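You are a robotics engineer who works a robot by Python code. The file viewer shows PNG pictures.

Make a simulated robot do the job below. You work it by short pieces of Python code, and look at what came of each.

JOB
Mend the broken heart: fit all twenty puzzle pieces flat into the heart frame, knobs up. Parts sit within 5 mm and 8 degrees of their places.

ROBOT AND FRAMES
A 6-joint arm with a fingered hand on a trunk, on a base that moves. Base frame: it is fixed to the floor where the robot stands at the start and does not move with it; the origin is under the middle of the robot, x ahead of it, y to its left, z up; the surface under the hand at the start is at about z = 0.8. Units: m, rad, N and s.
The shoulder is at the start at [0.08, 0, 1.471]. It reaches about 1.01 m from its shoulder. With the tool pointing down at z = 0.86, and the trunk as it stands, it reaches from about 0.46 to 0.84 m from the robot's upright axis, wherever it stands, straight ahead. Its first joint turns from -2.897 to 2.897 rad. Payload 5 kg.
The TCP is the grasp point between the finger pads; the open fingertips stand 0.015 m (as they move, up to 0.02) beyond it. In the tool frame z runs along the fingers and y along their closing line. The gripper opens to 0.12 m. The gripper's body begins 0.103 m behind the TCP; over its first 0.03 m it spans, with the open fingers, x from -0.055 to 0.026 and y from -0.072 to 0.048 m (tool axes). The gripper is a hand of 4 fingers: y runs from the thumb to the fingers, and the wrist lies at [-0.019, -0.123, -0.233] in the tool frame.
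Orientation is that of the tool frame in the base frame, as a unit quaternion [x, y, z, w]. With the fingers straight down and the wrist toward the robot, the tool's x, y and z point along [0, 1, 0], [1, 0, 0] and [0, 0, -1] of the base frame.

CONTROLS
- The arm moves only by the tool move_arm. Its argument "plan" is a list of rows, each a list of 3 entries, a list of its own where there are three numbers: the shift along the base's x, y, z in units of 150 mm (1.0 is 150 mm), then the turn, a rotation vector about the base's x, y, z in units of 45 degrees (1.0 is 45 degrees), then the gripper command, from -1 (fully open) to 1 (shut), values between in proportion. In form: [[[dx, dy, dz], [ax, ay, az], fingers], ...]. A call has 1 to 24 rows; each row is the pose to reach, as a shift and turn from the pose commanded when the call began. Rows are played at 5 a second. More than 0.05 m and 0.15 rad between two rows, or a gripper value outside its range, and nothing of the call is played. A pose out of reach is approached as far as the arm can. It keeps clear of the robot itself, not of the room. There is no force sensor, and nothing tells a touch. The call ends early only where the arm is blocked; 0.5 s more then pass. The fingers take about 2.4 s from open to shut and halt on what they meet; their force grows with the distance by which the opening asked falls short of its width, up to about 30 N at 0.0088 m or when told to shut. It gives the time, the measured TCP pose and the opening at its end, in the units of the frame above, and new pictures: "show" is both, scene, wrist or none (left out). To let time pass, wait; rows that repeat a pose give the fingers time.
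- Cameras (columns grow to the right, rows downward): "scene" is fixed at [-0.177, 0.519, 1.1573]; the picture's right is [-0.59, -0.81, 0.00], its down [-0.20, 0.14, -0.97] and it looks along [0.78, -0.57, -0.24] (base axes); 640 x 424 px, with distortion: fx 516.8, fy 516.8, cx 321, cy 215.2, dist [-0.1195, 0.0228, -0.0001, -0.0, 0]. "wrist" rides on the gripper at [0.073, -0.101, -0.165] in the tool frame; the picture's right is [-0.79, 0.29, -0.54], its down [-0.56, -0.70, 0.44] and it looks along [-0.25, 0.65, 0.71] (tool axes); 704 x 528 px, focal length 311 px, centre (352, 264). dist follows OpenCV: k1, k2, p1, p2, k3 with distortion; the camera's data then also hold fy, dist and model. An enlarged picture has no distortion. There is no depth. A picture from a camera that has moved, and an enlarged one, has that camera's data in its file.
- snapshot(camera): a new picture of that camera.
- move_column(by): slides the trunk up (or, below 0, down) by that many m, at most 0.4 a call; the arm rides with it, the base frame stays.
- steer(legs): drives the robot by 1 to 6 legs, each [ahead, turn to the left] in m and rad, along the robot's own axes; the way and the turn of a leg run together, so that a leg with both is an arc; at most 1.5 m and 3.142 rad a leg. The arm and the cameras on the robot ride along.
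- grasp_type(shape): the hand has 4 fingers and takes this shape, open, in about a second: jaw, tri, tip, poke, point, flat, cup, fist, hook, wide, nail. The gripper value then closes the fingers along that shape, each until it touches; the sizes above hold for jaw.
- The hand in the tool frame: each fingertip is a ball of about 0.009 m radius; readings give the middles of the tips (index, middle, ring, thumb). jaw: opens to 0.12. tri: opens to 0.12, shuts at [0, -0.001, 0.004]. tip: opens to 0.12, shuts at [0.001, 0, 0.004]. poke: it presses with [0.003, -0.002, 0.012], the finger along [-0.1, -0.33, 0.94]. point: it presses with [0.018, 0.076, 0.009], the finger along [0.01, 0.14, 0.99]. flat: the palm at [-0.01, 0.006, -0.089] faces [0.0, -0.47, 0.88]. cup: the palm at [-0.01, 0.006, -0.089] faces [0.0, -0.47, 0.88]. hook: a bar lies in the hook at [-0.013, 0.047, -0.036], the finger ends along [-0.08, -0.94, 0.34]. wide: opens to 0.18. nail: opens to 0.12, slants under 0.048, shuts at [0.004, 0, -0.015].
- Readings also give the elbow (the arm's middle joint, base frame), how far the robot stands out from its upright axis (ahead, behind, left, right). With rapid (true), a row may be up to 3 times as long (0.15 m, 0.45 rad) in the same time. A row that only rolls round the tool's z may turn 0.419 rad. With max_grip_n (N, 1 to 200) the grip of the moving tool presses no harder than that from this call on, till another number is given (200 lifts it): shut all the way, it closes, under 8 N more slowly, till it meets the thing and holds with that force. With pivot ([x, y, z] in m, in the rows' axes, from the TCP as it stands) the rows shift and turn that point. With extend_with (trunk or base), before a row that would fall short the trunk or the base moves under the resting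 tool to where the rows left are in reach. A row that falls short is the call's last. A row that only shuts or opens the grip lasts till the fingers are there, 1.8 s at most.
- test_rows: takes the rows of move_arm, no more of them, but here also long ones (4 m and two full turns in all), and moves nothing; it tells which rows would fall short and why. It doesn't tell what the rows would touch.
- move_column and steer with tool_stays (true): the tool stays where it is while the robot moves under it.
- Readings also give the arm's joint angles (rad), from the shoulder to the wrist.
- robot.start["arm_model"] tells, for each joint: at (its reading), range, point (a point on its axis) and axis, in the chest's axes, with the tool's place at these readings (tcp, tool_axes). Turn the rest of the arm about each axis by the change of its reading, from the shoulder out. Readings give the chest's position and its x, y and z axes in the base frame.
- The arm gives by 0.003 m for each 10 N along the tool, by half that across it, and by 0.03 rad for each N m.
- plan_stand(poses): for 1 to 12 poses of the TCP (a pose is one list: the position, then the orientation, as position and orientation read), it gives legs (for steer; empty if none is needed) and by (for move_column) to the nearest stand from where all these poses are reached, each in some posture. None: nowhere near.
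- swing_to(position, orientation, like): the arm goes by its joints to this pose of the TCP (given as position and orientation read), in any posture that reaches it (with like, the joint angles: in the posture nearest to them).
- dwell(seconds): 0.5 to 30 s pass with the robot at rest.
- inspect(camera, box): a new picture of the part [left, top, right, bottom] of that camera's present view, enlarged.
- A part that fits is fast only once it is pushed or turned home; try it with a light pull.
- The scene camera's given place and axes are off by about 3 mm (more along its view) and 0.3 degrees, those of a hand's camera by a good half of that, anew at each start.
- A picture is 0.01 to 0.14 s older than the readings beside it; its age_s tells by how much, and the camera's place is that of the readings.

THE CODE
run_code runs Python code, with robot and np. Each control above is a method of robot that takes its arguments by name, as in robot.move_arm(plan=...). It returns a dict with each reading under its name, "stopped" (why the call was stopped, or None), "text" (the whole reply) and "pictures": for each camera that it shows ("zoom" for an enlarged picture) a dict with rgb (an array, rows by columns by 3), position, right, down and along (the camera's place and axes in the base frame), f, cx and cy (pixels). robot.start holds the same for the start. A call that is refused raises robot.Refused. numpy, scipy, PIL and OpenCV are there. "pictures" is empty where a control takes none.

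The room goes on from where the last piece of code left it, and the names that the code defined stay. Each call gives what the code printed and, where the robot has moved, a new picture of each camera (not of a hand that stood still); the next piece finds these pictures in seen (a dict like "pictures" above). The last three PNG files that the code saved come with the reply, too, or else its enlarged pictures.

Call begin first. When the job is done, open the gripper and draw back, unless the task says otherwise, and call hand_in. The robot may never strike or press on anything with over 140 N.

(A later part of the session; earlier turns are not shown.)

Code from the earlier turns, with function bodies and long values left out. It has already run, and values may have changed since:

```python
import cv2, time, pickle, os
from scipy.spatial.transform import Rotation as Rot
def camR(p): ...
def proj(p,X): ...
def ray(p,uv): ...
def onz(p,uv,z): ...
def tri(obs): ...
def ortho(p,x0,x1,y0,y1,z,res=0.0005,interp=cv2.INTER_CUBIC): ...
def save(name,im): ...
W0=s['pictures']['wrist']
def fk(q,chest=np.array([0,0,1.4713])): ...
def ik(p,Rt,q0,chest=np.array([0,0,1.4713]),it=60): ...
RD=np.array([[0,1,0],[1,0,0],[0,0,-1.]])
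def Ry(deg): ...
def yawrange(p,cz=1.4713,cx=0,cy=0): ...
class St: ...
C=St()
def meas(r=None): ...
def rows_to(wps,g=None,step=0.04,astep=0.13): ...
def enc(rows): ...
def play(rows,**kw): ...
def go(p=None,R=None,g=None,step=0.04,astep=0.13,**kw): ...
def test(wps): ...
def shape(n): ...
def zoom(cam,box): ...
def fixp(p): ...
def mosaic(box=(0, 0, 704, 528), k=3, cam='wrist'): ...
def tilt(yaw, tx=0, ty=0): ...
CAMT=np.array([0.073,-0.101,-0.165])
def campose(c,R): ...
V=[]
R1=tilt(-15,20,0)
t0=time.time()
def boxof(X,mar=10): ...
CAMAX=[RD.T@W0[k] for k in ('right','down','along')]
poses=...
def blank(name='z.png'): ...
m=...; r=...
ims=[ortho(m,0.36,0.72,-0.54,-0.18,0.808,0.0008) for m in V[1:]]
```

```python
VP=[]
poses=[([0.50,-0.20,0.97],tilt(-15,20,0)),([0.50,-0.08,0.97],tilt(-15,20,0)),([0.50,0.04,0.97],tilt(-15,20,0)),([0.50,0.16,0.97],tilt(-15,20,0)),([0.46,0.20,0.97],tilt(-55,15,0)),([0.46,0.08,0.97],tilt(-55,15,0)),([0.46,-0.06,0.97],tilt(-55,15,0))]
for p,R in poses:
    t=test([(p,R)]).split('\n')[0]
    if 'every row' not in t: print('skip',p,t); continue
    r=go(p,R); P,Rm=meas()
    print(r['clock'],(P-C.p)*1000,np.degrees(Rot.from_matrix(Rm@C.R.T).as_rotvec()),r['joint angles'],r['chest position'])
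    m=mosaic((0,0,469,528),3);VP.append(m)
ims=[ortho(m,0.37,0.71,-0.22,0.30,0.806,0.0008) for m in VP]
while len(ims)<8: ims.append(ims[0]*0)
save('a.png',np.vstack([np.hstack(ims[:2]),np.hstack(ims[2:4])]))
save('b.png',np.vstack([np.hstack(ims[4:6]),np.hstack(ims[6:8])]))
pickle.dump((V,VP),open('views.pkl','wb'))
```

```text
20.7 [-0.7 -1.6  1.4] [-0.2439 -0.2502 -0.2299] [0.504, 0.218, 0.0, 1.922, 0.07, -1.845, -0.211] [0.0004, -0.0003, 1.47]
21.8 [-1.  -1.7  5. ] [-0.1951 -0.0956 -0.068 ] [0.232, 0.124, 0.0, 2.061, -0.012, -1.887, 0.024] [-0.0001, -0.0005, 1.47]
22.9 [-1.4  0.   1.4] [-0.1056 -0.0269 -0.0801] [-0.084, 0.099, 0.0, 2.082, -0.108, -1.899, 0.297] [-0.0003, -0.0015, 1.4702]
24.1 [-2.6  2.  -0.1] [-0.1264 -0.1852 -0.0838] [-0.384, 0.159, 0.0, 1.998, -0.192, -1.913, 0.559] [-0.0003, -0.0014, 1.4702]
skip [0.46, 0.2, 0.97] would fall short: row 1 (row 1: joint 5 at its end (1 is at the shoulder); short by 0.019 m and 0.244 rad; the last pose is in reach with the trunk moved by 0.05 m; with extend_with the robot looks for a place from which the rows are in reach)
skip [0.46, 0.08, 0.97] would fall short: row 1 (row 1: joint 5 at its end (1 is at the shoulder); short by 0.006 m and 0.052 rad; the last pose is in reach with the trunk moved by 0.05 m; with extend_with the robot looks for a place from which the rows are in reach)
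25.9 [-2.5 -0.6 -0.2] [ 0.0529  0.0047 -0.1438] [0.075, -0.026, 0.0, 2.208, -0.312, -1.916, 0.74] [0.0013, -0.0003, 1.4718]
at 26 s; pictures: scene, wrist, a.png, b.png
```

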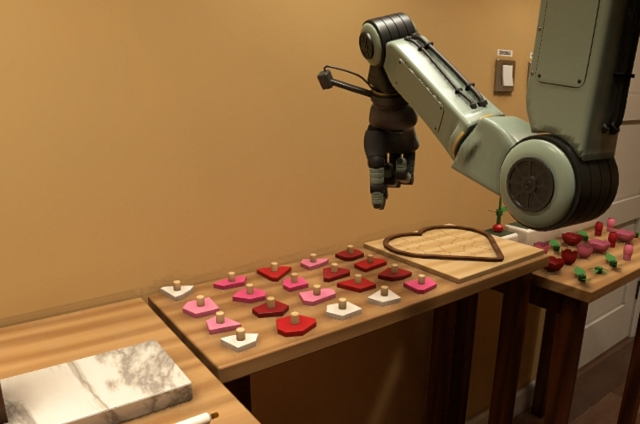

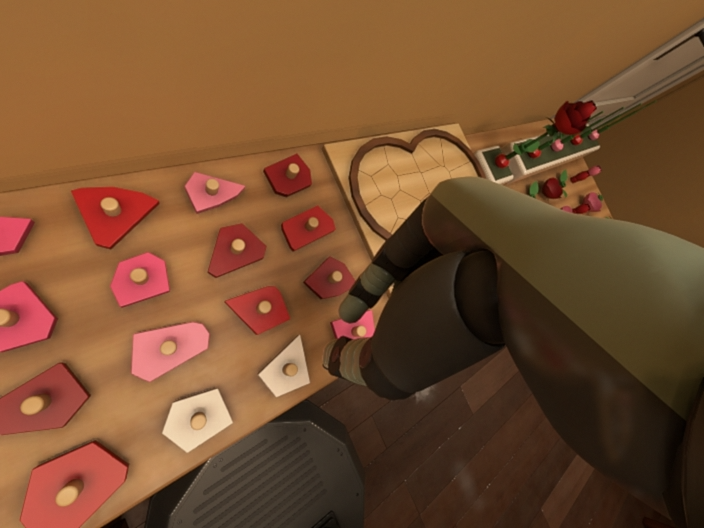

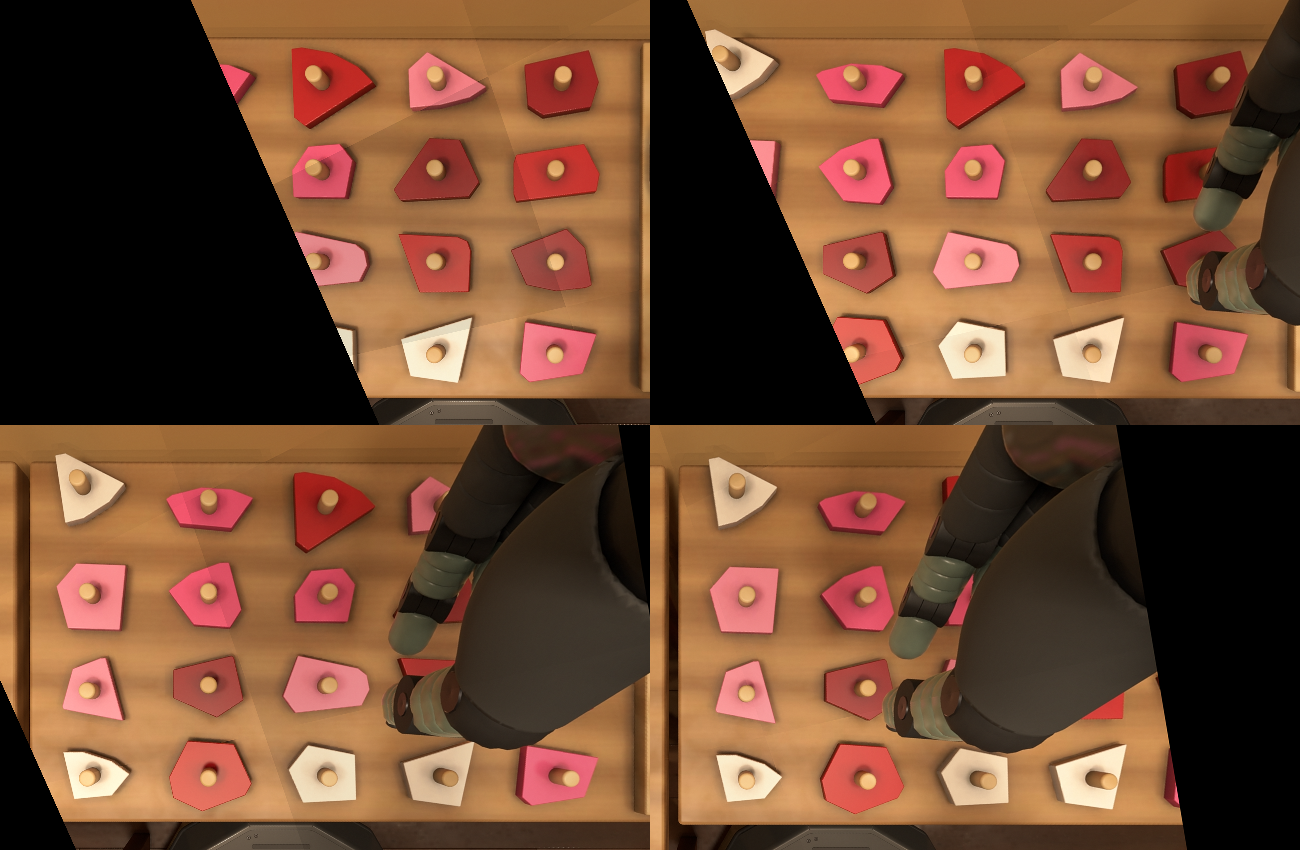

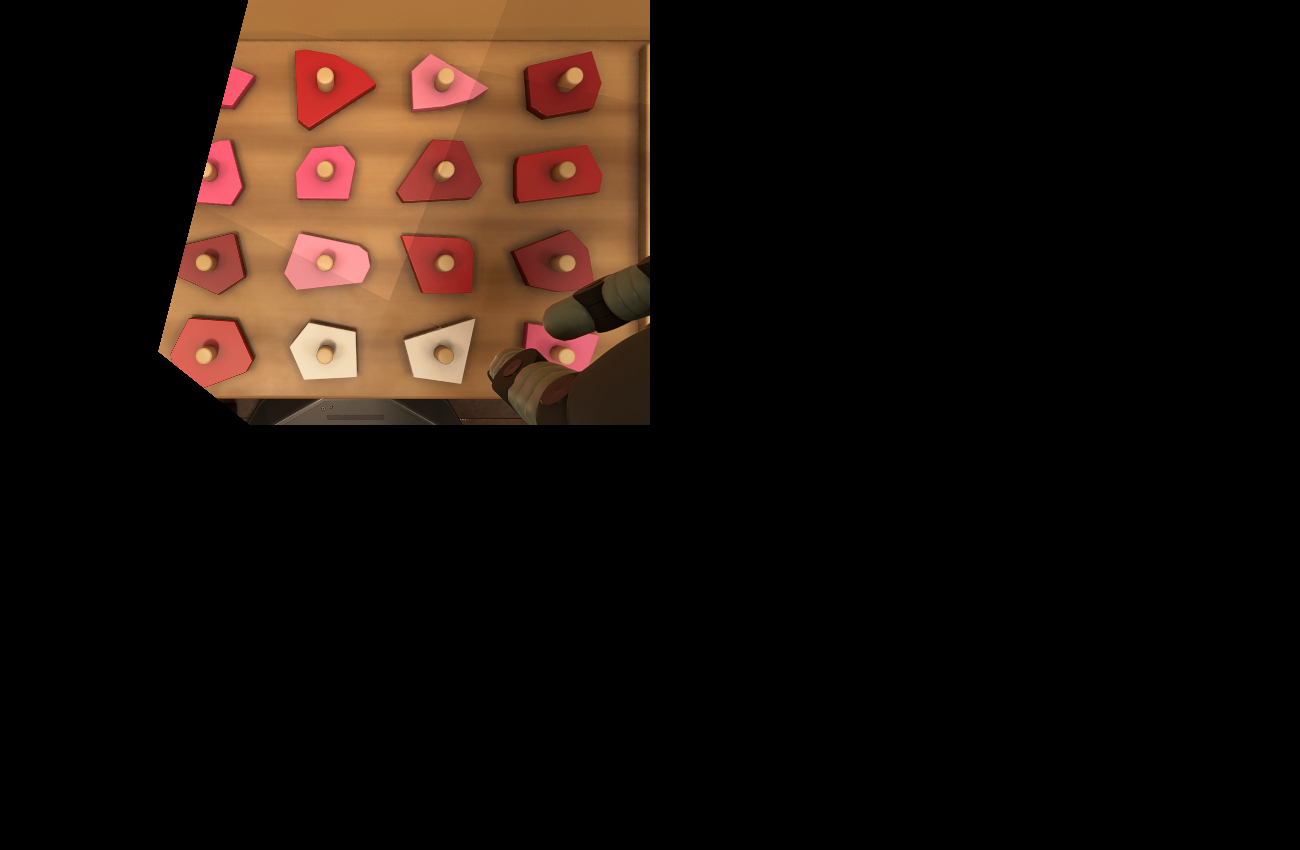

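```python
from scipy.optimize import least_squares
from scipy.ndimage import map_coordinates, gaussian_filter, gaussian_filter1d
cmdV=[([0.49,-0.44,1.0],tilt(-15,20,0)),([0.52,-0.42,0.93],tilt(0,0,0)),([0.50,-0.36,0.92],tilt(-45,0,0)),([0.47,-0.30,0.95],tilt(-85,0,0)),([0.47,-0.36,0.93],tilt(-50,20,-10)),([0.53,-0.36,0.93],tilt(30,10,0)),([0.53,-0.30,0.90],tilt(0,0,0))]
for m,(p,R) in zip(V,cmdV): m['cp'],m['cR']=np.array(p),R
for m,(p,R) in zip(VP,[poses[i] for i in (0,1,2,3,6)]): m['cp'],m['cR']=np.array(p),R
for m in V: print(m['Rt'].T@(m['position']-m['tcp']), (camR(m)@m['Rt']).ravel())
vp=dict(a=(212,265),b=(313,235),c=(331,287),d=(314,343),e=(254,367),f=(219,342),g=(247,441),h=(345,489),i=(388,407),j=(451,389),k=(457,299),x=(454,293),l=(582,290),m=(604,299),n=(617,325),o=(610,362),p=(486,414),q=(506,495),r=(542,510),s=(634,477),t=(642,423),u=(351,516),v=(431,552),w=(441,614),
 A=(168,230),B=(331,162),N=(454,213),C=(515,178),D=(659,174),E=(779,307),F=(778,402),G=(686,532),H=(579,642),I=(560,661),J=(378,686),K=(283,594),L=(179,489),M=(124,364))
VN=list(vp); VX=np.array([[0.72-(vp[n][1]+.5)*0.0004,-0.18-(vp[n][0]+.5)*0.0004] for n in VN])
EDG=[(VN.index(e[0]),VN.index(e[1])) for e in 'ab bc cd de ef fa eg gh hi id ij jk xc kl lm mn no op pj pq qr rs st to hu uv vq vw Aa Bb Nx Cl Dm En Ft Gs Hr Iw Jw Ku Lg Mf'.split()]
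ZB=0.808
def gray(p):
    if 'gr' not in p: p['gr']=p['rgb'].astype(np.float32)@np.array([.45,.4,.15],np.float32)
    return p['gr']
def samp(im,uv): return map_coordinates(im,[uv[...,1],uv[...,0]],order=1,mode='constant',cval=0)
def line_samples(VX,sp=0.002):
    out=[]
    for k,(i,j) in enumerate(EDG):
        L=np.linalg.norm(VX[j]-VX[i]); m0=0.005 if VN[i].isupper() else 0.002
        for t in np.arange(m0,L-0.002,sp): out.append((k,t/L))
    return np.array(out)
def find_lines(p,VX,zb,rng=0.003):
    S=line_samples(VX); E=np.array(EDG)[S[:,0].astype(int)]
    a,b=VX[E[:,0]],VX[E[:,1]]; d=(b-a)/np.linalg.norm(b-a,axis=1)[:,None]; n=np.c_[-d[:,1],d[:,0]]
    c=a+(b-a)*S[:,1:2]; st=0.00005; K=int(rng/st)+20; off=np.arange(-K,K+1)*st
    prof=0; g=gray(p); red=p['rgb'][...,0]
    for al in (-0.0006,-0.0003,0,0.0003,0.0006):
        X=c[:,None,:]+n[:,None,:]*off[None,:,None]+d[:,None,:]*al
        uv=proj(p,np.concatenate([X,np.full(X.shape[:2]+(1,),zb)],-1)); prof=prof+samp(g,uv)/5
    ps=gaussian_filter1d(prof,2.5,axis=1)
    side=np.minimum(ps[:,:-40],ps[:,40:]); mx=np.maximum(ps[:,:-40],ps[:,40:]); sc=(side-ps[:,20:-20])/(side+1)
    sc[(side<70)|(side<0.85*mx)]=0
    i=sc.argmax(1); ar=np.arange(len(i)); ok=(sc[ar,i]>0.12)&(i>0)&(i<sc.shape[1]-1); i=i+20
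    y0,y1,y2=ps[ar,i-1],ps[ar,i],ps[ar,i+1]; dd=np.clip(0.5*(y0-y2)/(y0-2*y1+y2+1e-9),-1,1)
    X=c+n*(off[i]+dd*st)[:,None]
    # background must be light wood
    for sg in (-1,1):
        uvb=proj(p,np.c_[X+sg*n*0.001,np.full(len(X),zb)])
        col=np.stack([samp(p['rgb'][...,k],uvb).astype(float) for k in range(3)],-1)+1
        ok&=(col[:,1]/col[:,0]>0.6)&(col[:,1]/col[:,0]<0.86)&(col[:,2]/col[:,1]<0.72)
    uv=proj(p,np.c_[X,np.full(len(X),zb)])
    return S[ok,0].astype(int),uv[ok]
def moved(p,d):
    q=dict(p); Rm=camR(p)@Rot.from_rotvec(d[3:6]).as_matrix().T
    q['position']=p['position']+d[:3]; q['right'],q['down'],q['along']=Rm; return q
def line_res(p,k,uv,VX,zb):
    E=np.array(EDG)[k]; a,b=VX[E[:,0]],VX[E[:,1]]; d=(b-a)/np.linalg.norm(b-a,axis=1)[:,None]
    X=onz(p,uv,zb)[:,:2]-a
    return X[:,1]*d[:,0]-X[:,0]*d[:,1]
def localize(p,VX,zb,rngs=(0.004,0.0015,0.0007),sp=0.002,sr=0.005):
    d=np.zeros(6)
    for rg in rngs:
        k,uv=find_lines(moved(p,d),VX,zb,rg)
        f=lambda d: np.r_[line_res(moved(p,d),k,uv,VX,zb)/0.0001,d[:3]/sp*.5,d[3:]/sr*.5]
        d=least_squares(f,d,loss='soft_l1',x_scale=1e-3).x
    r=line_res(moved(p,d),k,uv,VX,zb)
    return moved(p,d),d,k,uv,r
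LV=[]
for m in V:
    gray(m); q,d,k,uv,r=localize(m,VX,ZB); LV.append((q,k,uv)); print(len(k),d*1000,np.median(abs(r))*1000)
```

```text
[ 0.0729 -0.1003 -0.1643] [-0.787   0.2891 -0.545  -0.5626 -0.6988  0.4418 -0.2531  0.6543  0.7126]
[ 0.0739 -0.1003 -0.1652] [-0.7895  0.2876 -0.5421 -0.5595 -0.7002  0.4435 -0.252   0.6533  0.7138]
[ 0.0737 -0.1008 -0.1639] [-0.7905  0.288  -0.5407 -0.5584 -0.7016  0.4426 -0.2519  0.6517  0.7155]
[ 0.0752 -0.1032 -0.1645] [-0.7891  0.2887 -0.5423 -0.5605 -0.6998  0.4428 -0.2514  0.6534  0.714 ]
[ 0.0735 -0.1015 -0.1638] [-0.7888  0.2894 -0.5423 -0.5606 -0.7002  0.442  -0.2517  0.6527  0.7146]
[ 0.0741 -0.1003 -0.1637] [-0.7883  0.2895 -0.543  -0.5608 -0.7013  0.4402 -0.2534  0.6515  0.715 ]
[ 0.0723 -0.0997 -0.1638] [-0.7888  0.29   -0.542  -0.561  -0.7     0.442  -0.2512  0.6526  0.7148]
628 [ 0.6678  0.0952  0.2705 -1.083   1.8994  0.6395] 0.07362999070087503
613 [-1.0317 -0.2147 -2.3099 -2.6663  2.8298  0.9999] 0.07152505484500811
593 [ 0.4339  1.7896 -1.7935 -4.85    1.4337  2.2195] 0.0705464612771366
628 [ 1.3785  1.2843 -1.5789 -2.1692  1.4219  0.8749] 0.07140703245702872
628 [ 1.1218  1.0513 -0.767  -3.4973  2.3951  0.5908] 0.07178656222599136
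494 [-0.3168 -1.3212 -0.4689  0.44    1.5592  1.5569] 0.0662335029304053
430 [-0.2621  1.3684 -1.0457 -3.106   2.1111  1.4683] 0.0646677828284206
at 26 s; pictures: none, as the robot has not moved
```

```python
def he_apply(p,he):
    # he: shift and turn in the camera's own axes
    Rc=camR(p); return moved(p,np.r_[Rc.T@he[:3],Rc.T@he[3:]])
nV=len(VN)
def BA(views,obs,VX,zb,he,sp=0.0004,sr=0.0007):
    n=len(views); VX0=VX.copy()
    def unpack(x): return x[:2*nV].reshape(-1,2),x[2*nV],x[2*nV+1:2*nV+7],x[2*nV+7:].reshape(n,6)
    def f(x):
        vx,z,h,D=unpack(x); out=[]
        for m,(k,uv),d in zip(views,obs,D):
            out.append(line_res(moved(he_apply(m,h),d),k,uv,vx,z)/0.0001)
        out+= [(D[:,:3]/sp).ravel(),(D[:,3:]/sr).ravel(),h[:3]/0.002,h[3:]/0.003,(vx-VX0).ravel()/0.01]
        return np.concatenate(out)
    x=np.r_[VX.ravel(),zb,he,np.zeros(6*n)]
    x=least_squares(f,x,x_scale=1e-3).x
    x=least_squares(f,x,x_scale=1e-3,loss='soft_l1',f_scale=2).x
    return unpack(x)
obs=[(k,uv) for q,k,uv in LV]
VX,ZB,HE,D=BA(V,obs,VX,ZB,np.zeros(6))
obs=[find_lines(moved(he_apply(m,HE),d),VX,ZB,0.0005) for m,d in zip(V,D)]
VX,ZB,HE,D=BA(V,obs,VX,ZB,HE)
print(ZB,HE*1000);print(D*1000)
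for m,d,(k,uv) in zip(V,D,obs):
    q=moved(he_apply(m,HE),d)
    print(np.std(line_res(q,k,uv,VX,ZB))*1000,'cam in cmd frame',m['cR'].T@(m['position']-m['cp'])*1000, 'reading-cmd',(m['tcp']-m['cp'])*1000)
```

```text
0.8130644627219936 [-0.3078 -0.4563 -0.9296  0.5414  0.1773 -3.1666]
[[ 0.3693  0.3631  0.0145  0.7221  0.1418 -0.896 ]
 [-0.2576 -0.0611 -1.5187  0.0336  0.9597  0.0563]
 [-0.0153  0.3021 -0.1414 -1.3166 -0.3874  1.5808]
 [-0.1293 -0.3414 -0.0382  0.2747 -0.6756 -0.0361]
 [-0.1155 -0.2547  0.7018 -0.2085  0.677  -0.6215]
 [ 0.1215 -0.3076  0.1191  0.2259 -0.5151 -0.3919]
 [ 0.0486  0.3101  0.2348 -0.9625 -0.1716  0.7062]]
0.017656414134890615 cam in cmd frame [  71.9045 -102.7507 -165.4341] reading-cmd [-2.4  0.4  1.5]
0.015563116848081761 cam in cmd frame [  73.7 -101.  -166.9] reading-cmd [-1.1 -1.2  1.9]
0.018473928479009003 cam in cmd frame [  73.6098 -102.0355 -162.7   ] reading-cmd [-0.7  0.5 -1. ]
0.01797213212655065 cam in cmd frame [  74.5776 -103.1928 -162.7   ] reading-cmd [-1.2  0.  -1.6]
0.017290884826960805 cam in cmd frame [  73.6373 -102.0795 -163.8109] reading-cmd [-0.2  0.7  0.1]
0.015435581227484204 cam in cmd frame [  74.8344 -100.4822 -164.3483] reading-cmd [0.4 1.3 1. ]
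0.01579363442882847 cam in cmd frame [  74.4 -100.2 -165.3] reading-cmd [-0.7  1.3  1.7]
at 26 s; pictures: none, as the robot has not moved
```

```python
VC=[moved(he_apply(m,HE),d) for m,d in zip(V,D)]
VPC=[he_apply(m,HE) for m in VP]
save('a.png',ortho(VC[0],0.40,0.68,-0.51,-0.21,ZB,0.0002))
save('b.png',VP[2]['rgb'][200:1400,:1100])
```

```text
at 26 s; pictures: a.png, b.png
```

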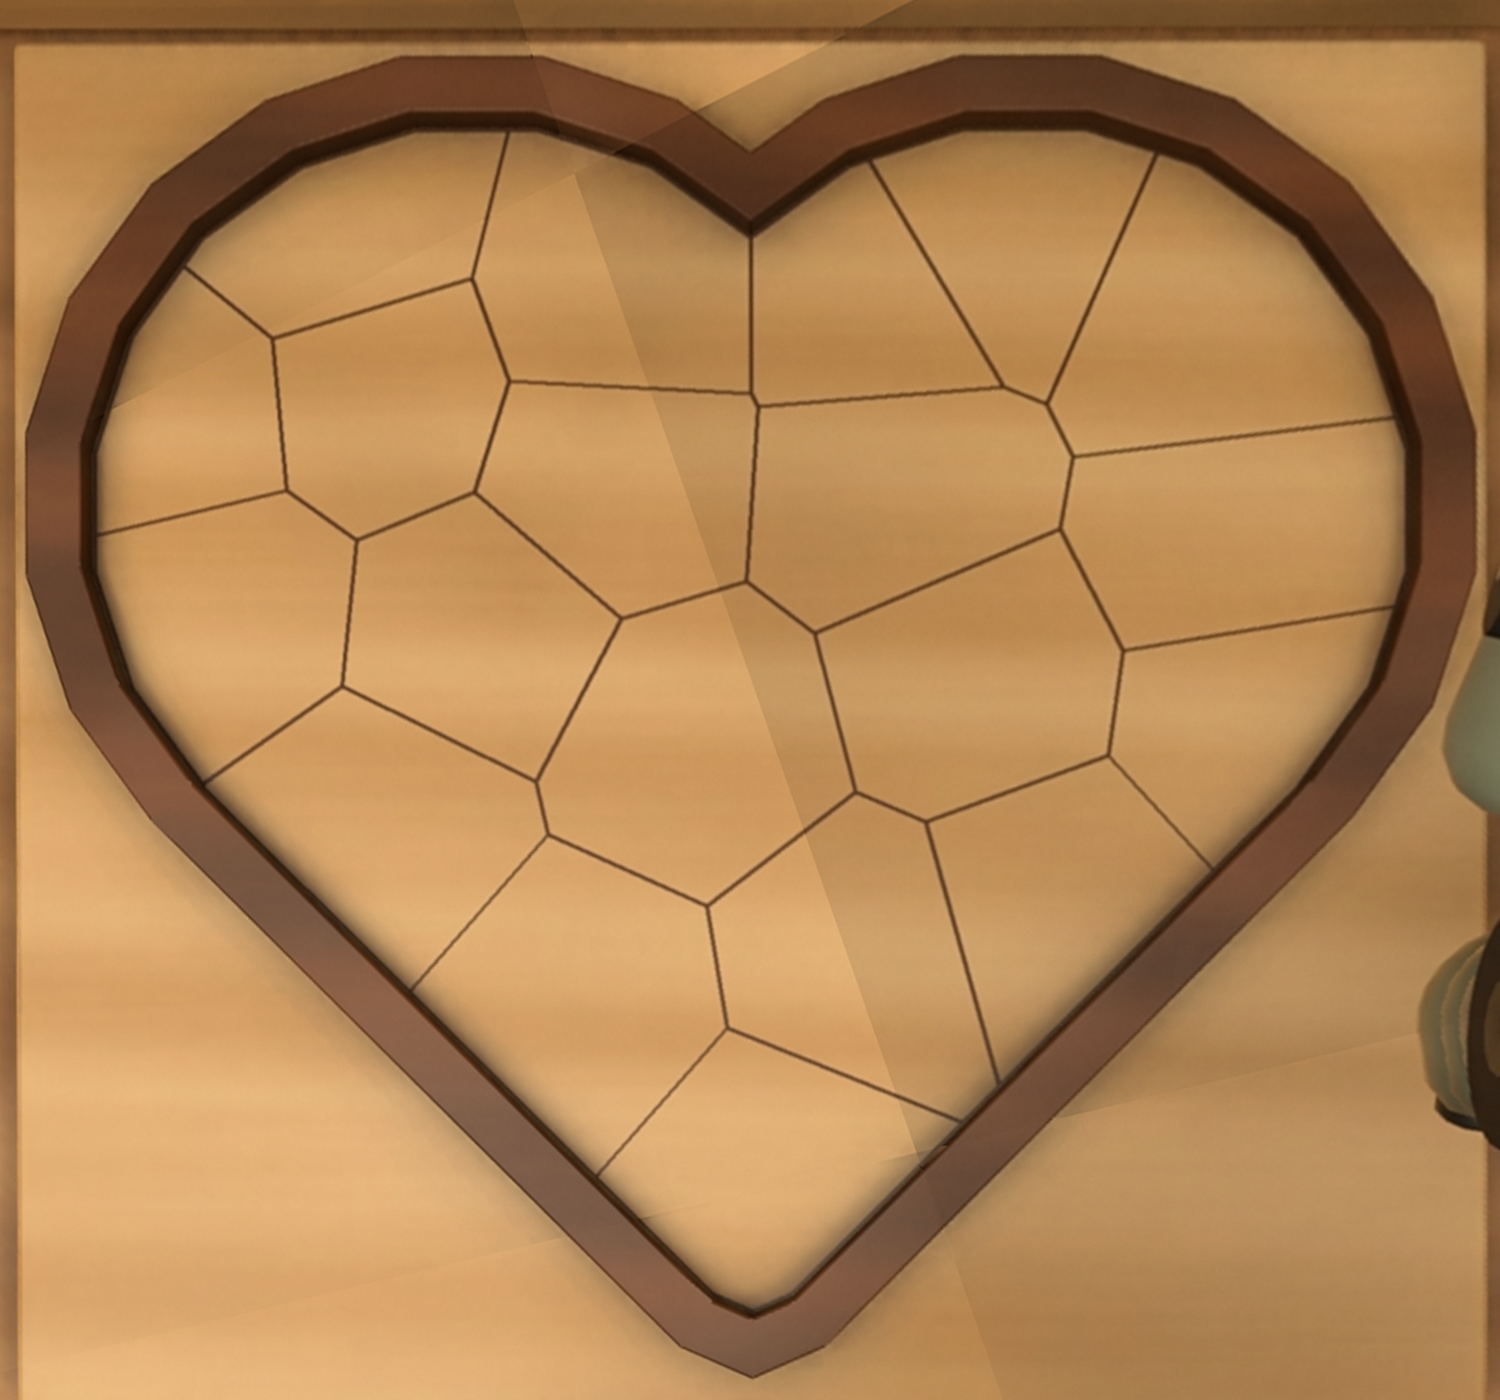

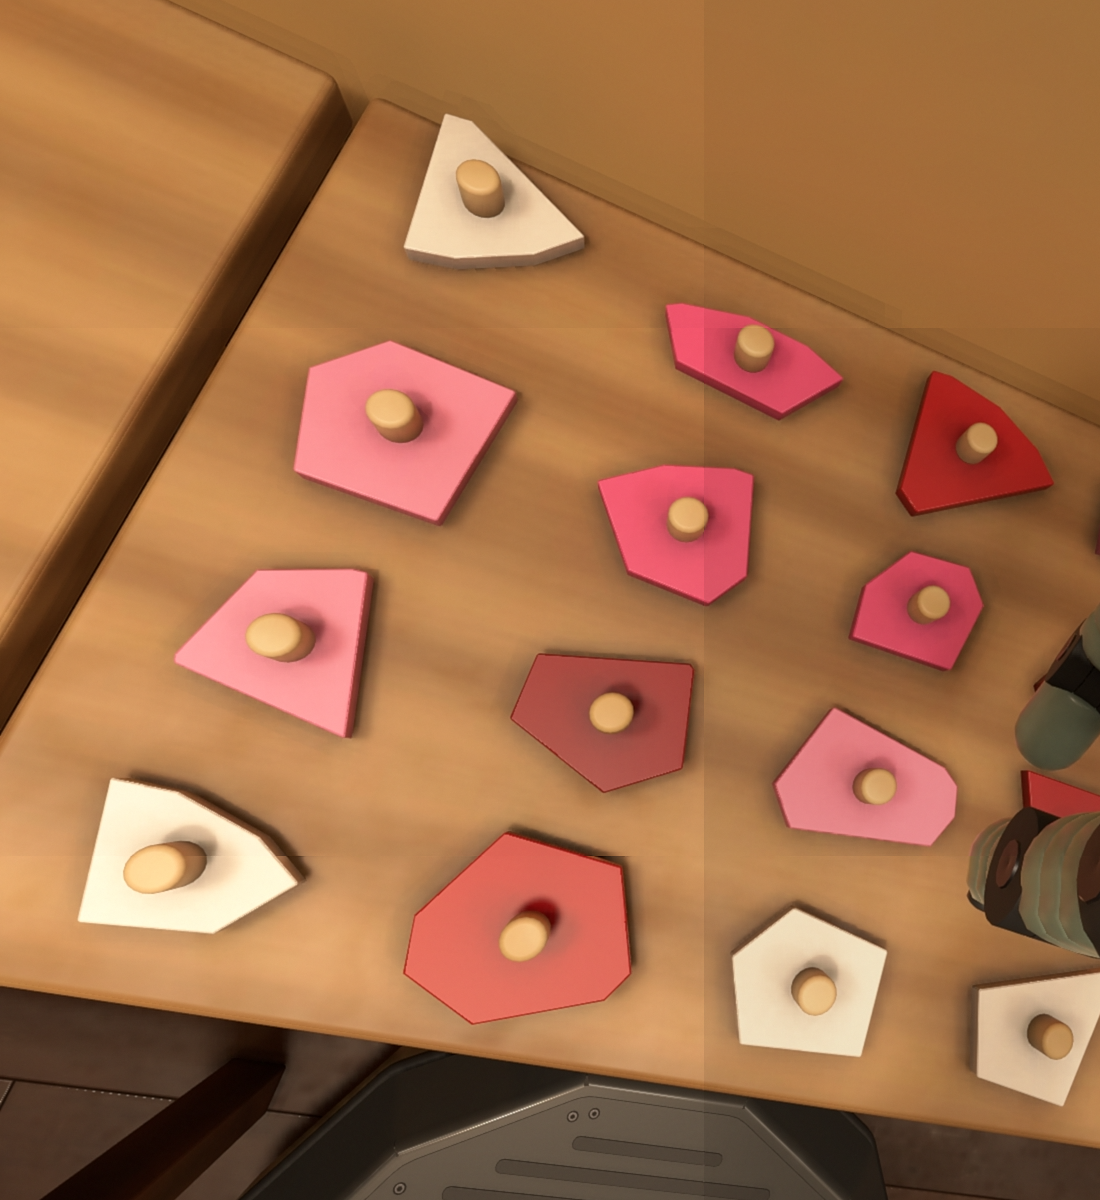

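```python
half=[(655,169),(538,131),(415,131),(298,170),(202,241),(133,338),(96,452),(97,572),(135,688),(205,783),(715,1296)]
fr=[(751.5,237)]+half+[(753,1312)]+[(1503.5+(r_/1300)*2-c,r_-1) for c,r_ in half[::-1]]
FR=np.array([[0.68-(r_+.5)*0.0002,-0.21-(c+.5)*0.0002] for c,r_ in fr])
def area(P): return 0.5*np.sum(P[:,0]*np.roll(P[:,1],-1)-P[:,1]*np.roll(P[:,0],-1))
def cent(P):
    Q=np.roll(P,-1,0);cr=P[:,0]*Q[:,1]-P[:,1]*Q[:,0];return ((P+Q)*cr[:,None]).sum(0)/(3*cr.sum())
def ccw(P): return P if area(P)>0 else P[::-1]
def clip(P,a,b,off=0):
    d=(b-a)/np.linalg.norm(b-a);n=np.array([-d[1],d[0]]);sd=(P-a)@n-off;out=[]
    for i in range(len(P)):
        j=(i+1)%len(P)
        if sd[i]>=0: out.append(P[i])
        if sd[i]*sd[j]<0: out.append(P[i]+(P[j]-P[i])*sd[i]/(sd[i]-sd[j]))
    return np.array(out)
def dedup(P,t=0.0003):
    return np.array([p for i,p in enumerate(P) if np.linalg.norm(p-P[i-1])>t])
vx=lambda n:VX[VN.index(n)]
cellstr=['AabB','BbcxN','NxklC','ClmD','DmnE','EnotF','FtsG','GsrH','HrqvwI','IwJ','JwvuK','KuhgL','LgefM','MfaA','abcdefa','cxkjidc','klmnopjk','otsrqpo','ijpqvuhi','edihge']
FRh=ccw(cv2.convexHull(FR.astype(np.float32))[:,0].astype(float))
side={0:1,1:1,13:1,2:-1,3:-1,4:-1}
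def build_cell(k,c=0,cf=0):
    st=cellstr[k];pts=np.array([vx(n) for n in st]);ce=pts.mean(0)
    P=np.array([[.3,-.6],[.8,-.6],[.8,-.1],[.3,-.1]])
    for a,b in zip(pts[:-1],pts[1:]):
        d=b-a
        if d[0]*(ce-a)[1]-d[1]*(ce-a)[0]<0: a,b=b,a
        P=clip(P,a,b,c)
    F=ccw(FR)
    for a,b in zip(F,np.roll(F,-1,0)):
        mid=(a+b)/2
        if mid[0]>0.62 and (mid[1]-FR[0,1])*(ce[1]-FR[0,1])<0: continue
        if mid[0]>0.62 and k not in side: continue
        d=b-a
        if d[0]*(ce-a)[1]-d[1]*(ce-a)[0]<0: print('odd',k); continue
        P=clip(P,a,b,cf)
    return dedup(P)
CELL=[build_cell(k) for k in range(20)]
print(sum(area(c) for c in CELL),abs(area(FR)))
GX=[0.647,0.574,0.501,0.427];GY=[0.235,0.139,0.043,-0.046,-0.14]
ZP=0.809
def segpiece(p,c,z,half=0.055,res=0.0002):
    im=cv2.GaussianBlur(ortho(p,c[0]-half,c[0]+half,c[1]-half,c[1]+half,z,res).astype(np.float32),(0,0),1)
    m=(((im[...,2]+2)/(im[...,1]+2)>0.68)|((im[...,1]+2)/(im[...,0]+2)<0.42))&(im[...,0]>40)
    m=cv2.morphologyEx(m.astype(np.uint8),cv2.MORPH_OPEN,np.ones((5,5),np.uint8))
    n,lab,stt,ce=cv2.connectedComponentsWithStats(m); N=m.shape[0]
    best=max(range(1,n),key=lambda i:((lab==i)[N//2-90:N//2+90,N//2-90:N//2+90]).sum())
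    h=cv2.convexHull(cv2.findNonZero((lab==best).astype(np.uint8)))[:,0].astype(float)
    return ccw(np.c_[c[0]+half-(h[:,1]+.5)*res,c[1]+half-(h[:,0]+.5)*res]),im
def rot2(a): return np.array([[np.cos(a),-np.sin(a)],[np.sin(a),np.cos(a)]])
def supp(P,ang): return (P@np.array([np.cos(ang),np.sin(ang)])).max(0)
angs=np.radians(np.arange(360))
viewfor=[3,2,1,0,0]
PIE=[]
for r_ in range(4):
    for c_ in range(5):
        H,im=segpiece(VPC[viewfor[c_]],(GX[r_],GY[c_]),ZP)
        ce=cent(H);sp=supp(H-ce,angs);res=[]
        for k,cl in enumerate(CELL):
            sc=supp(cl-cent(cl),angs)
            e=[(np.std(np.roll(sp,a)-sc)+0.3*abs(np.mean(np.roll(sp,a)-sc)+0.001),a,np.mean(np.roll(sp,a)-sc)) for a in range(360)]
            b=min(e);res.append((b[0],k,(b[1]+180)%360-180,b[2]))
        res.sort();PIE.append(dict(rc=(r_,c_),H=H,c=ce,cell=res[0][1],turn=res[0][2]))
        print(len(PIE)-1,(r_,c_),ce,[(k,a,round(e*1000,2),round(mn*1000,2)) for e,k,a,mn in res[:2]])
print(sorted(p['cell'] for p in PIE))
```

```text
0.042350988487055825 0.04235185080000004
0 (0, 0) [0.6544 0.2313] [(3, 148, np.float64(1.09), np.float64(0.22)), (4, -148, np.float64(3.01), np.float64(-4.76))]
1 (0, 1) [0.6419 0.1333] [(0, 22, np.float64(1.16), np.float64(0.48)), (16, -163, np.float64(3.62), np.float64(-3.08))]
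2 (0, 2) [0.6407 0.0398] [(4, -26, np.float64(1.01), np.float64(-0.22)), (3, -91, np.float64(3.38), np.float64(4.76))]
3 (0, 3) [ 0.6403 -0.0516] [(6, 41, np.float64(1.38), np.float64(0.27)), (8, -44, np.float64(2.35), np.float64(-2.95))]
4 (0, 4) [ 0.6408 -0.1479] [(17, 10, np.float64(0.7), np.float64(-0.29)), (18, 33, np.float64(2.53), np.float64(-1.43))]
5 (1, 0) [0.5689 0.2241] [(10, -130, np.float64(0.67), np.float64(0.0)), (18, 159, np.float64(2.62), np.float64(-0.44))]
6 (1, 1) [0.5712 0.1334] [(12, 89, np.float64(0.88), np.float64(0.33)), (10, 110, np.float64(2.62), np.float64(-2.68))]
7 (1, 2) [0.57   0.0403] [(14, -163, np.float64(0.8), np.float64(0.08)), (19, 68, np.float64(2.25), np.float64(-2.09))]
8 (1, 3) [ 0.5703 -0.0508] [(8, 103, np.float64(0.38), np.float64(-0.68)), (7, 45, np.float64(2.85), np.float64(0.57))]
9 (1, 4) [ 0.5702 -0.1428] [(5, -180, np.float64(0.38), np.float64(-0.69)), (16, 5, np.float64(3.15), np.float64(1.04))]
10 (2, 0) [0.4941 0.2244] [(2, 15, np.float64(0.75), np.float64(-0.12)), (7, -62, np.float64(2.39), np.float64(-3.49))]
11 (2, 1) [0.5009 0.1337] [(15, -17, np.float64(0.6), np.float64(-0.79)), (12, 94, np.float64(2.15), np.float64(-0.74))]
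12 (2, 2) [0.4995 0.04  ] [(16, 17, np.float64(0.85), np.float64(0.13)), (5, -169, np.float64(2.84), np.float64(-1.59))]
13 (2, 3) [ 0.4994 -0.0506] [(9, -132, np.float64(0.56), np.float64(-0.87)), (1, 175, np.float64(2.54), np.float64(-0.34))]
14 (2, 4) [ 0.4997 -0.1411] [(1, 156, np.float64(1.34), np.float64(-0.28)), (16, -168, np.float64(2.89), np.float64(-1.01))]
15 (3, 0) [0.4273 0.2247] [(13, 89, np.float64(1.25), np.float64(-0.02)), (14, -94, np.float64(3.16), np.float64(-1.55))]
16 (3, 1) [0.4284 0.1342] [(18, -142, np.float64(2.01), np.float64(0.89)), (10, -71, np.float64(2.96), np.float64(1.33))]
17 (3, 2) [0.4283 0.0411] [(19, -28, np.float64(1.36), np.float64(0.34)), (18, -119, np.float64(2.46), np.float64(-3.22))]
18 (3, 3) [ 0.4272 -0.0504] [(7, -152, np.float64(1.12), np.float64(-0.3)), (8, -95, np.float64(2.26), np.float64(-1.55))]
19 (3, 4) [ 0.4285 -0.1425] [(11, 145, np.float64(0.65), np.float64(-0.03)), (16, 8, np.float64(2.21), np.float64(-0.49))]
[0, 1, 2, 3, 4, 5, 6, 7, 8, 9, 10, 11, 12, 13, 14, 15, 16, 17, 18, 19]
at 26 s; pictures: none, as the robot has not moved
```

```python
z1=fixp(zoom('scene',[400,264,640,424])); z2=fixp(zoom('scene',[460,20,640,140])); z3=fixp(zoom('wrist',[470,0,704,175]))
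g=lambda im:(255*(im/255.)**0.6).astype(np.uint8)
save('a.png',g(z1['rgb']));save('b.png',z2['rgb']);save('c.png',g(z3['rgb']))
```

```text
at 26 s; pictures: a.png, b.png, c.png
```

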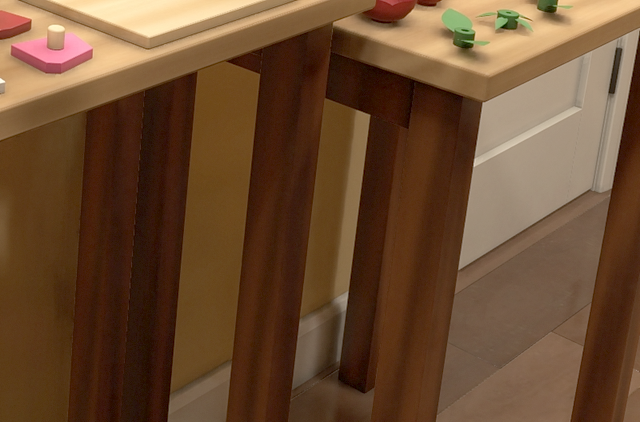

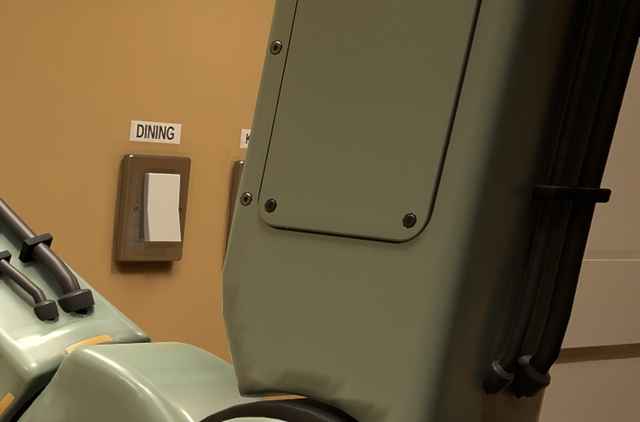

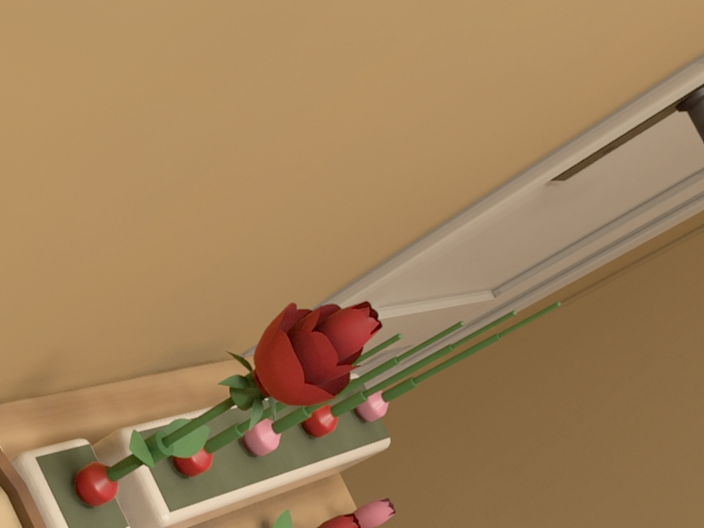

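```python
print(onz(z1,[[296,394],[338,368],[610,190],[460,272]],0))
d=ray(z2,[[156,132]])[0]
for x in (0.69,0.72,0.76): print(z2['position']+d*(x-z2['position'][0])/d[0])
R1=tilt(-50,-20,0)
print(test([([0.50,-0.25,1.1],R1)]))
```

```text
[[ 0.674  -0.9719 -0.    ]
 [ 0.6723 -1.0762  0.    ]
 [ 0.6743 -2.0001  0.    ]
 [ 0.6979 -1.4829  0.    ]]
[ 0.69   -0.7414  1.2522]
[ 0.72   -0.785   1.2555]
[ 0.76   -0.8431  1.2598]
every row is in reach
fingertips at the last pose, as now bent (base frame): [[0.511, -0.261, 1.101], [0.475, -0.24, 1.152], [0.454, -0.248, 1.16], [0.489, -0.238, 1.09]]
at 26 s; pictures: scene, wrist
```

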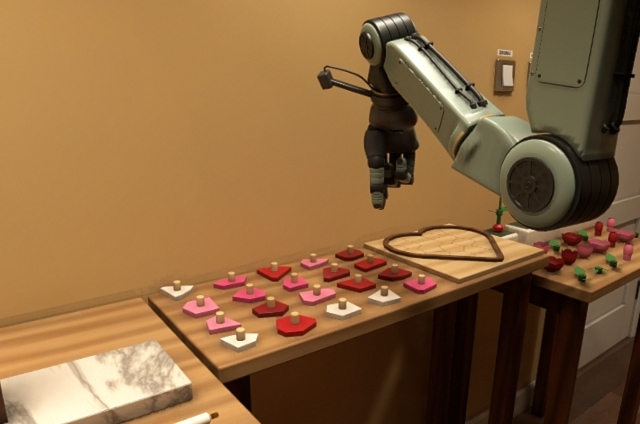

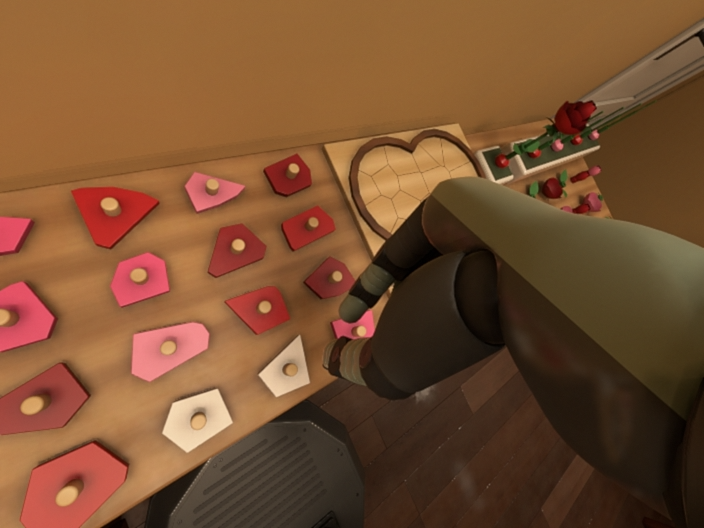

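```python
r=go([0.50,-0.25,1.1],R1)
w=fixp(robot.snapshot(camera='wrist')['pictures']['wrist'])
uv=proj(w,[0.69,-0.7414,1.2522]);print(uv)
z4=he_apply(fixp(zoom('wrist',[max(0,uv[0]-70),max(0,uv[1]-52),min(704,uv[0]+70),uv[1]+52])),HE)
z5=fixp(zoom('scene',[340,0,560,160]))
save('a.png',z4['rgb']);save('b.png',z5['rgb'])
```

```text
[490.2046 154.37  ]
at 28 s; pictures: scene, wrist, a.png, b.png
```

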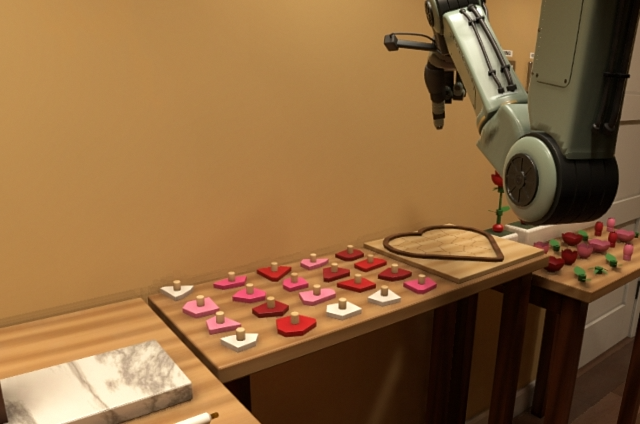

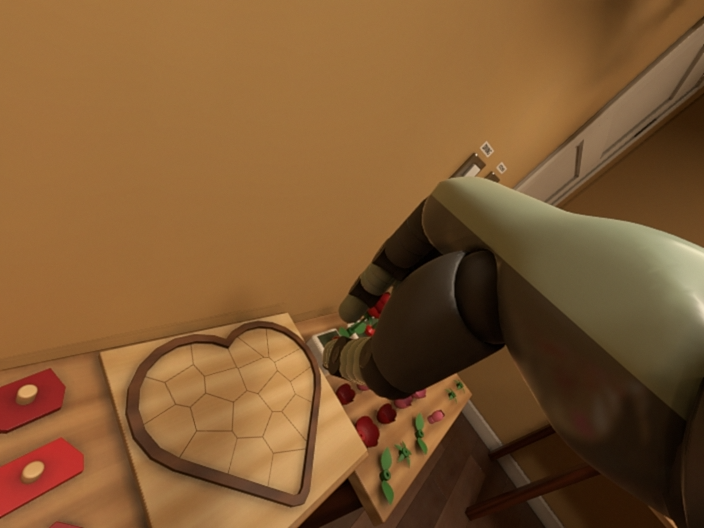

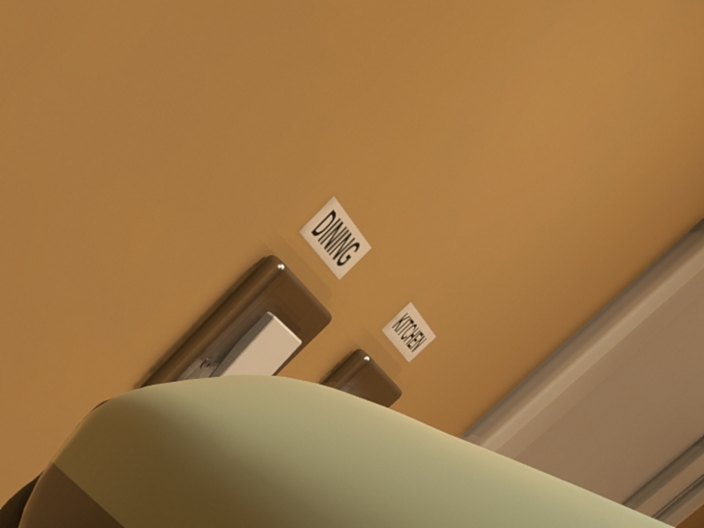

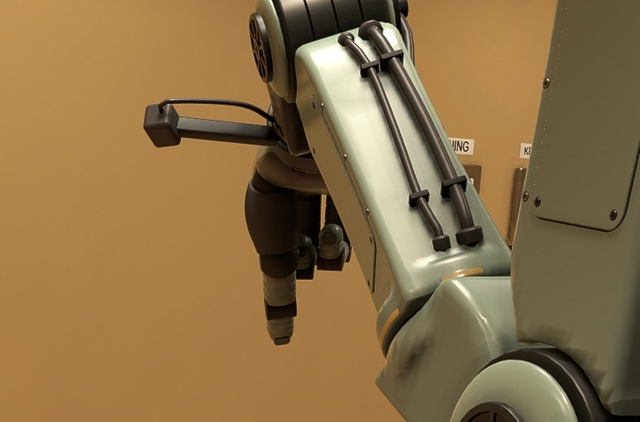

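```python
for a,b in zip([(131,121),(181,124),(180,144),(129,141)],[(335,196),(371,247),(339,279),(300,232)]):
    print(tri([(z2,np.array(a)),(z4,np.array(b))]))
_mos=mosaic
def mosaic(*a,**k):
    p=_mos(*a,**k); p['cp'],p['cR']=C.p.copy(),C.R.copy(); return p
m=mosaic((0,176,469,528),3);V.append(m)
q,d,k,uv,r=localize(he_apply(m,HE),VX,ZB);print(d*1000,len(k),np.std(r)*1000)
# ---- prism edge fitting
def poly_inset(P,c):
    Q=np.array([[-1,-1],[1,-1],[1,1],[-1,1.]])*0.2+P.mean(0)
    for a,b in zip(P,np.roll(P,-1,0)): Q=clip(Q,a,b,c)
    return dedup(Q,0.0001)
def logim(p):
    if 'lg' not in p: p['lg']=np.log(p['rgb'].astype(np.float32)+12)
    return p['lg']
def pose_pts(T,X): return X@T[1].T+T[0]
def edge_obs(p,P,T,h,rng,knob=(0.0066,0.018),mask=None,sp=0.001,kc=np.zeros(2)):
    # P: polygon in piece frame (top face z=0). returns edge idx, level (0 top, 1 bottom), uv, strength
    o=(p['position']-T[0])@T[1]; lg=logim(p); S=[]
    for i,(a,b) in enumerate(zip(P,np.roll(P,-1,0))):
        L=np.linalg.norm(b-a)
        if L<0.004: continue
        d=(b-a)/L;n=np.array([d[1],-d[0]]); face=(o[:2]-a)@n/o[2]*h   # apparent width of side face
        for t in np.arange(0.0012,L-0.001,sp):
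            X=a+d*t
            if face<0.0001: S.append((i,0,X[0],X[1],0,n[0],n[1],face))
            elif face>0.0012: S.append((i,0,X[0],X[1],0,n[0],n[1],face));S.append((i,1,X[0],X[1],-h,n[0],n[1],face))
    S=np.array(S);X=S[:,2:5];n=np.c_[S[:,5:7],np.zeros(len(S))];dd=np.c_[-n[:,1],n[:,0],n[:,2]]
    ok=np.ones(len(S),bool)
    for zz in np.linspace(0,knob[1],6):
        Y=X+(o-X)*((zz-X[:,2])/(o[2]-X[:,2]))[:,None]; ok&=np.linalg.norm(Y[:,:2]-kc,axis=1)>knob[0]+0.0012
    st=0.00005;K=int(rng/st);off=np.arange(-K-14,K+15)*st;prof=0
    for al in (-0.0003,0,0.0003):
        uv=proj(p,pose_pts(T,X[:,None]+n[:,None]*off[None,:,None]+dd[:,None]*al))
        prof=prof+np.stack([samp(lg[...,c],uv) for c in range(3)],-1)/3
    ok&=(uv[...,0].min(1)>1)&(uv[...,1].min(1)>1)&(uv[...,0].max(1)<lg.shape[1]-2)&(uv[...,1].max(1)<lg.shape[0]-2)
    gr=gaussian_filter1d(prof,2.5,axis=1,order=1)
    ch=gr-gr.mean(-1,keepdims=True)
    side=(S[:,1]==0)&(S[:,7]>0)
    sc=np.where(side[:,None],np.maximum(-gr.mean(-1),0)*1.7,np.sqrt((ch**2).sum(-1))*1.5+np.sqrt((gr**2).sum(-1))*0.25)
    sc2=sc*np.exp(-0.5*(off/(rng*1.2))**2); sc2[:,:14]=0;sc2[:,-14:]=0
    # keep top and bottom edges apart
    sc2[side[:,None]&(off[None]>S[:,7:8]*0.6)]=0
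    sc2[(S[:,1:2]==1)&(off[None]<-S[:,7:8]*0.6)]=0
    i=sc2.argmax(1).clip(1,len(off)-2);ar=np.arange(len(i));y0,y1,y2=sc[ar,i-1],sc[ar,i],sc[ar,i+1]
    e=off[i]+np.clip(0.5*(y0-y2)/np.minimum(y0-2*y1+y2,-1e-9),-1,1)*st
    ok&=(y1>0.008)&(i>14)&(i<len(off)-15)
    uv=proj(p,pose_pts(T,X+n*e[:,None]))
    if mask is not None: ok&=~mask(p,uv)
    return S[ok,0].astype(int),S[ok,1],uv[ok],S[ok,7]
def edge_res(p,P,T,h,ob,c=0):
    i,lv,uv,face=ob; o=(p['position']-T[0])@T[1]; d=ray(p,uv)@T[1]
    X=o+d*((-lv*h-o[2])/d[:,2])[:,None]
    a=P[i];e=np.roll(P,-1,0)[i]-a;e=e/np.linalg.norm(e,axis=1)[:,None]
    return (X[:,0]-a[:,0])*e[:,1]-(X[:,1]-a[:,1])*e[:,0]+c
def Rz(a): return Rot.from_euler('z',a).as_matrix()
def draw_prism(p,P,T,h,ob=None,half=0.05,size=400,knob=None):
    uv=proj(p,T[0]); s_=p['f']/((T[0]-p['position'])@p['along'])*half; k=size/2/s_
    M=np.array([[k,0,size/2-k*uv[0]],[0,k,size/2-k*uv[1]]]); im=cv2.warpAffine(p['rgb'],M,(size,size),flags=cv2.INTER_CUBIC)
    f=lambda u:np.round((u@M[:,:2].T+M[:,2])*16).astype(np.int32)
    for z,col in ((0,(0,255,255)),(-h,(0,120,255))):
        for u in f(proj(p,pose_pts(T,np.c_[P,np.full(len(P),z)]))): cv2.circle(im,tuple(map(int,u)),32,col,1,cv2.LINE_AA,4)
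    if ob is not None:
        for u,l in zip(f(ob[2]),ob[1]): cv2.circle(im,tuple(map(int,u)),10,(0,255,0) if l==0 else (0,0,255),-1,cv2.LINE_AA,4)
    if knob:
        a=np.linspace(0,2*np.pi,24)
        for z in (0,knob[1]):
            for u in f(proj(p,pose_pts(T,np.c_[knob[0]*np.cos(a),knob[0]*np.sin(a),a*0+z]))): cv2.circle(im,tuple(map(int,u)),8,(0,0,0),-1,cv2.LINE_AA,4)
    return im
def grid(ims,n):
    ims=list(ims)
    while len(ims)%n: ims.append(ims[0]*0)
    return np.vstack([np.hstack(ims[i:i+n]) for i in range(0,len(ims),n)])
HP=0.008
ims=[]
for pc in PIE:
    cl=CELL[pc['cell']];pc['goal']=cent(cl);pc['P']=poly_inset(cl-cent(cl),0.0008)
    p=VPC[viewfor[pc['rc'][1]]];logim(p);x=np.r_[pc['c'],-np.radians(pc['turn'])]
    TT=lambda x:(np.array([x[0],x[1],ZP]),Rz(x[2]))
    for rg in (0.003,0.0015,0.0008):
        ob=edge_obs(p,pc['P'],TT(x),HP,rg)
        x=least_squares(lambda x:edge_res(p,pc['P'],TT(x),HP,ob)/0.0002,x,loss='soft_l1',x_scale=[1e-3,1e-3,.03]).x
    pc['x']=x; ims.append(draw_prism(p,pc['P'],TT(x),HP,ob,size=300,knob=(0.0066,0.018)))
    rr=edge_res(p,pc['P'],TT(x),HP,ob);print(pc['rc'],x[:2],np.degrees(x[2]).round(1),len(rr),(np.median(rr)*1000).round(2),(np.std(rr)*1000).round(2))
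save('a.png',grid(ims,5))
```

```text
(array([ 0.7212, -0.75  ,  1.2651]), [array([ 0.19, -2.5 ]), array([-4.46,  4.37])])
(array([ 0.721 , -0.8219,  1.2653]), [array([ 0.18, -1.94]), array([-3.4 ,  3.13])])
(array([ 0.722 , -0.8246,  1.2485]), [array([ 0.24, -1.64]), array([-2.97,  2.52])])
(array([ 0.721 , -0.7494,  1.2483]), [array([ 0.24, -1.8 ]), array([-3.38,  2.99])])
[ 0.7655 -1.7592  1.0783  1.8063  0.7557 -1.7449] 629 0.02371208736159109
(0, 0) [0.6558 0.231 ] -147.7 160 0.01 0.14
(0, 1) [0.6432 0.1332] -21.9 186 0.16 0.21
(0, 2) [0.642  0.0405] 26.1 260 0.16 0.13
(0, 3) [ 0.6418 -0.0508] -39.4 215 0.27 0.2
(0, 4) [ 0.6421 -0.1484] -9.7 192 0.12 0.11
(1, 0) [0.5696 0.2234] 129.9 183 0.17 0.21
(1, 1) [0.572  0.1332] -90.3 128 0.4 0.28
(1, 2) [0.5708 0.0408] 162.9 156 0.14 0.19
(1, 3) [ 0.5708 -0.0507] -102.2 243 0.22 0.15
(1, 4) [ 0.5708 -0.1429] 180.4 241 0.18 0.13
(2, 0) [0.4942 0.2239] -15.4 146 0.29 0.15
(2, 1) [0.5009 0.1335] 17.2 158 0.08 0.19
(2, 2) [0.5002 0.0407] -16.2 111 0.06 0.12
(2, 3) [ 0.4998 -0.0503] 131.9 136 0.16 0.19
(2, 4) [ 0.4998 -0.1431] -156.7 163 0.11 0.21
(3, 0) [0.427  0.2239] -90.2 84 0.05 0.15
(3, 1) [0.4295 0.1334] 138.4 143 0.08 0.15
(3, 2) [0.4285 0.0408] 29.2 90 0.09 0.13
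(3, 3) [ 0.4282 -0.0505] 152.0 64 0.0 0.01
(3, 4) [ 0.4278 -0.1429] -144.7 79 -0.0 0.07
at 28 s; pictures: a.png
```

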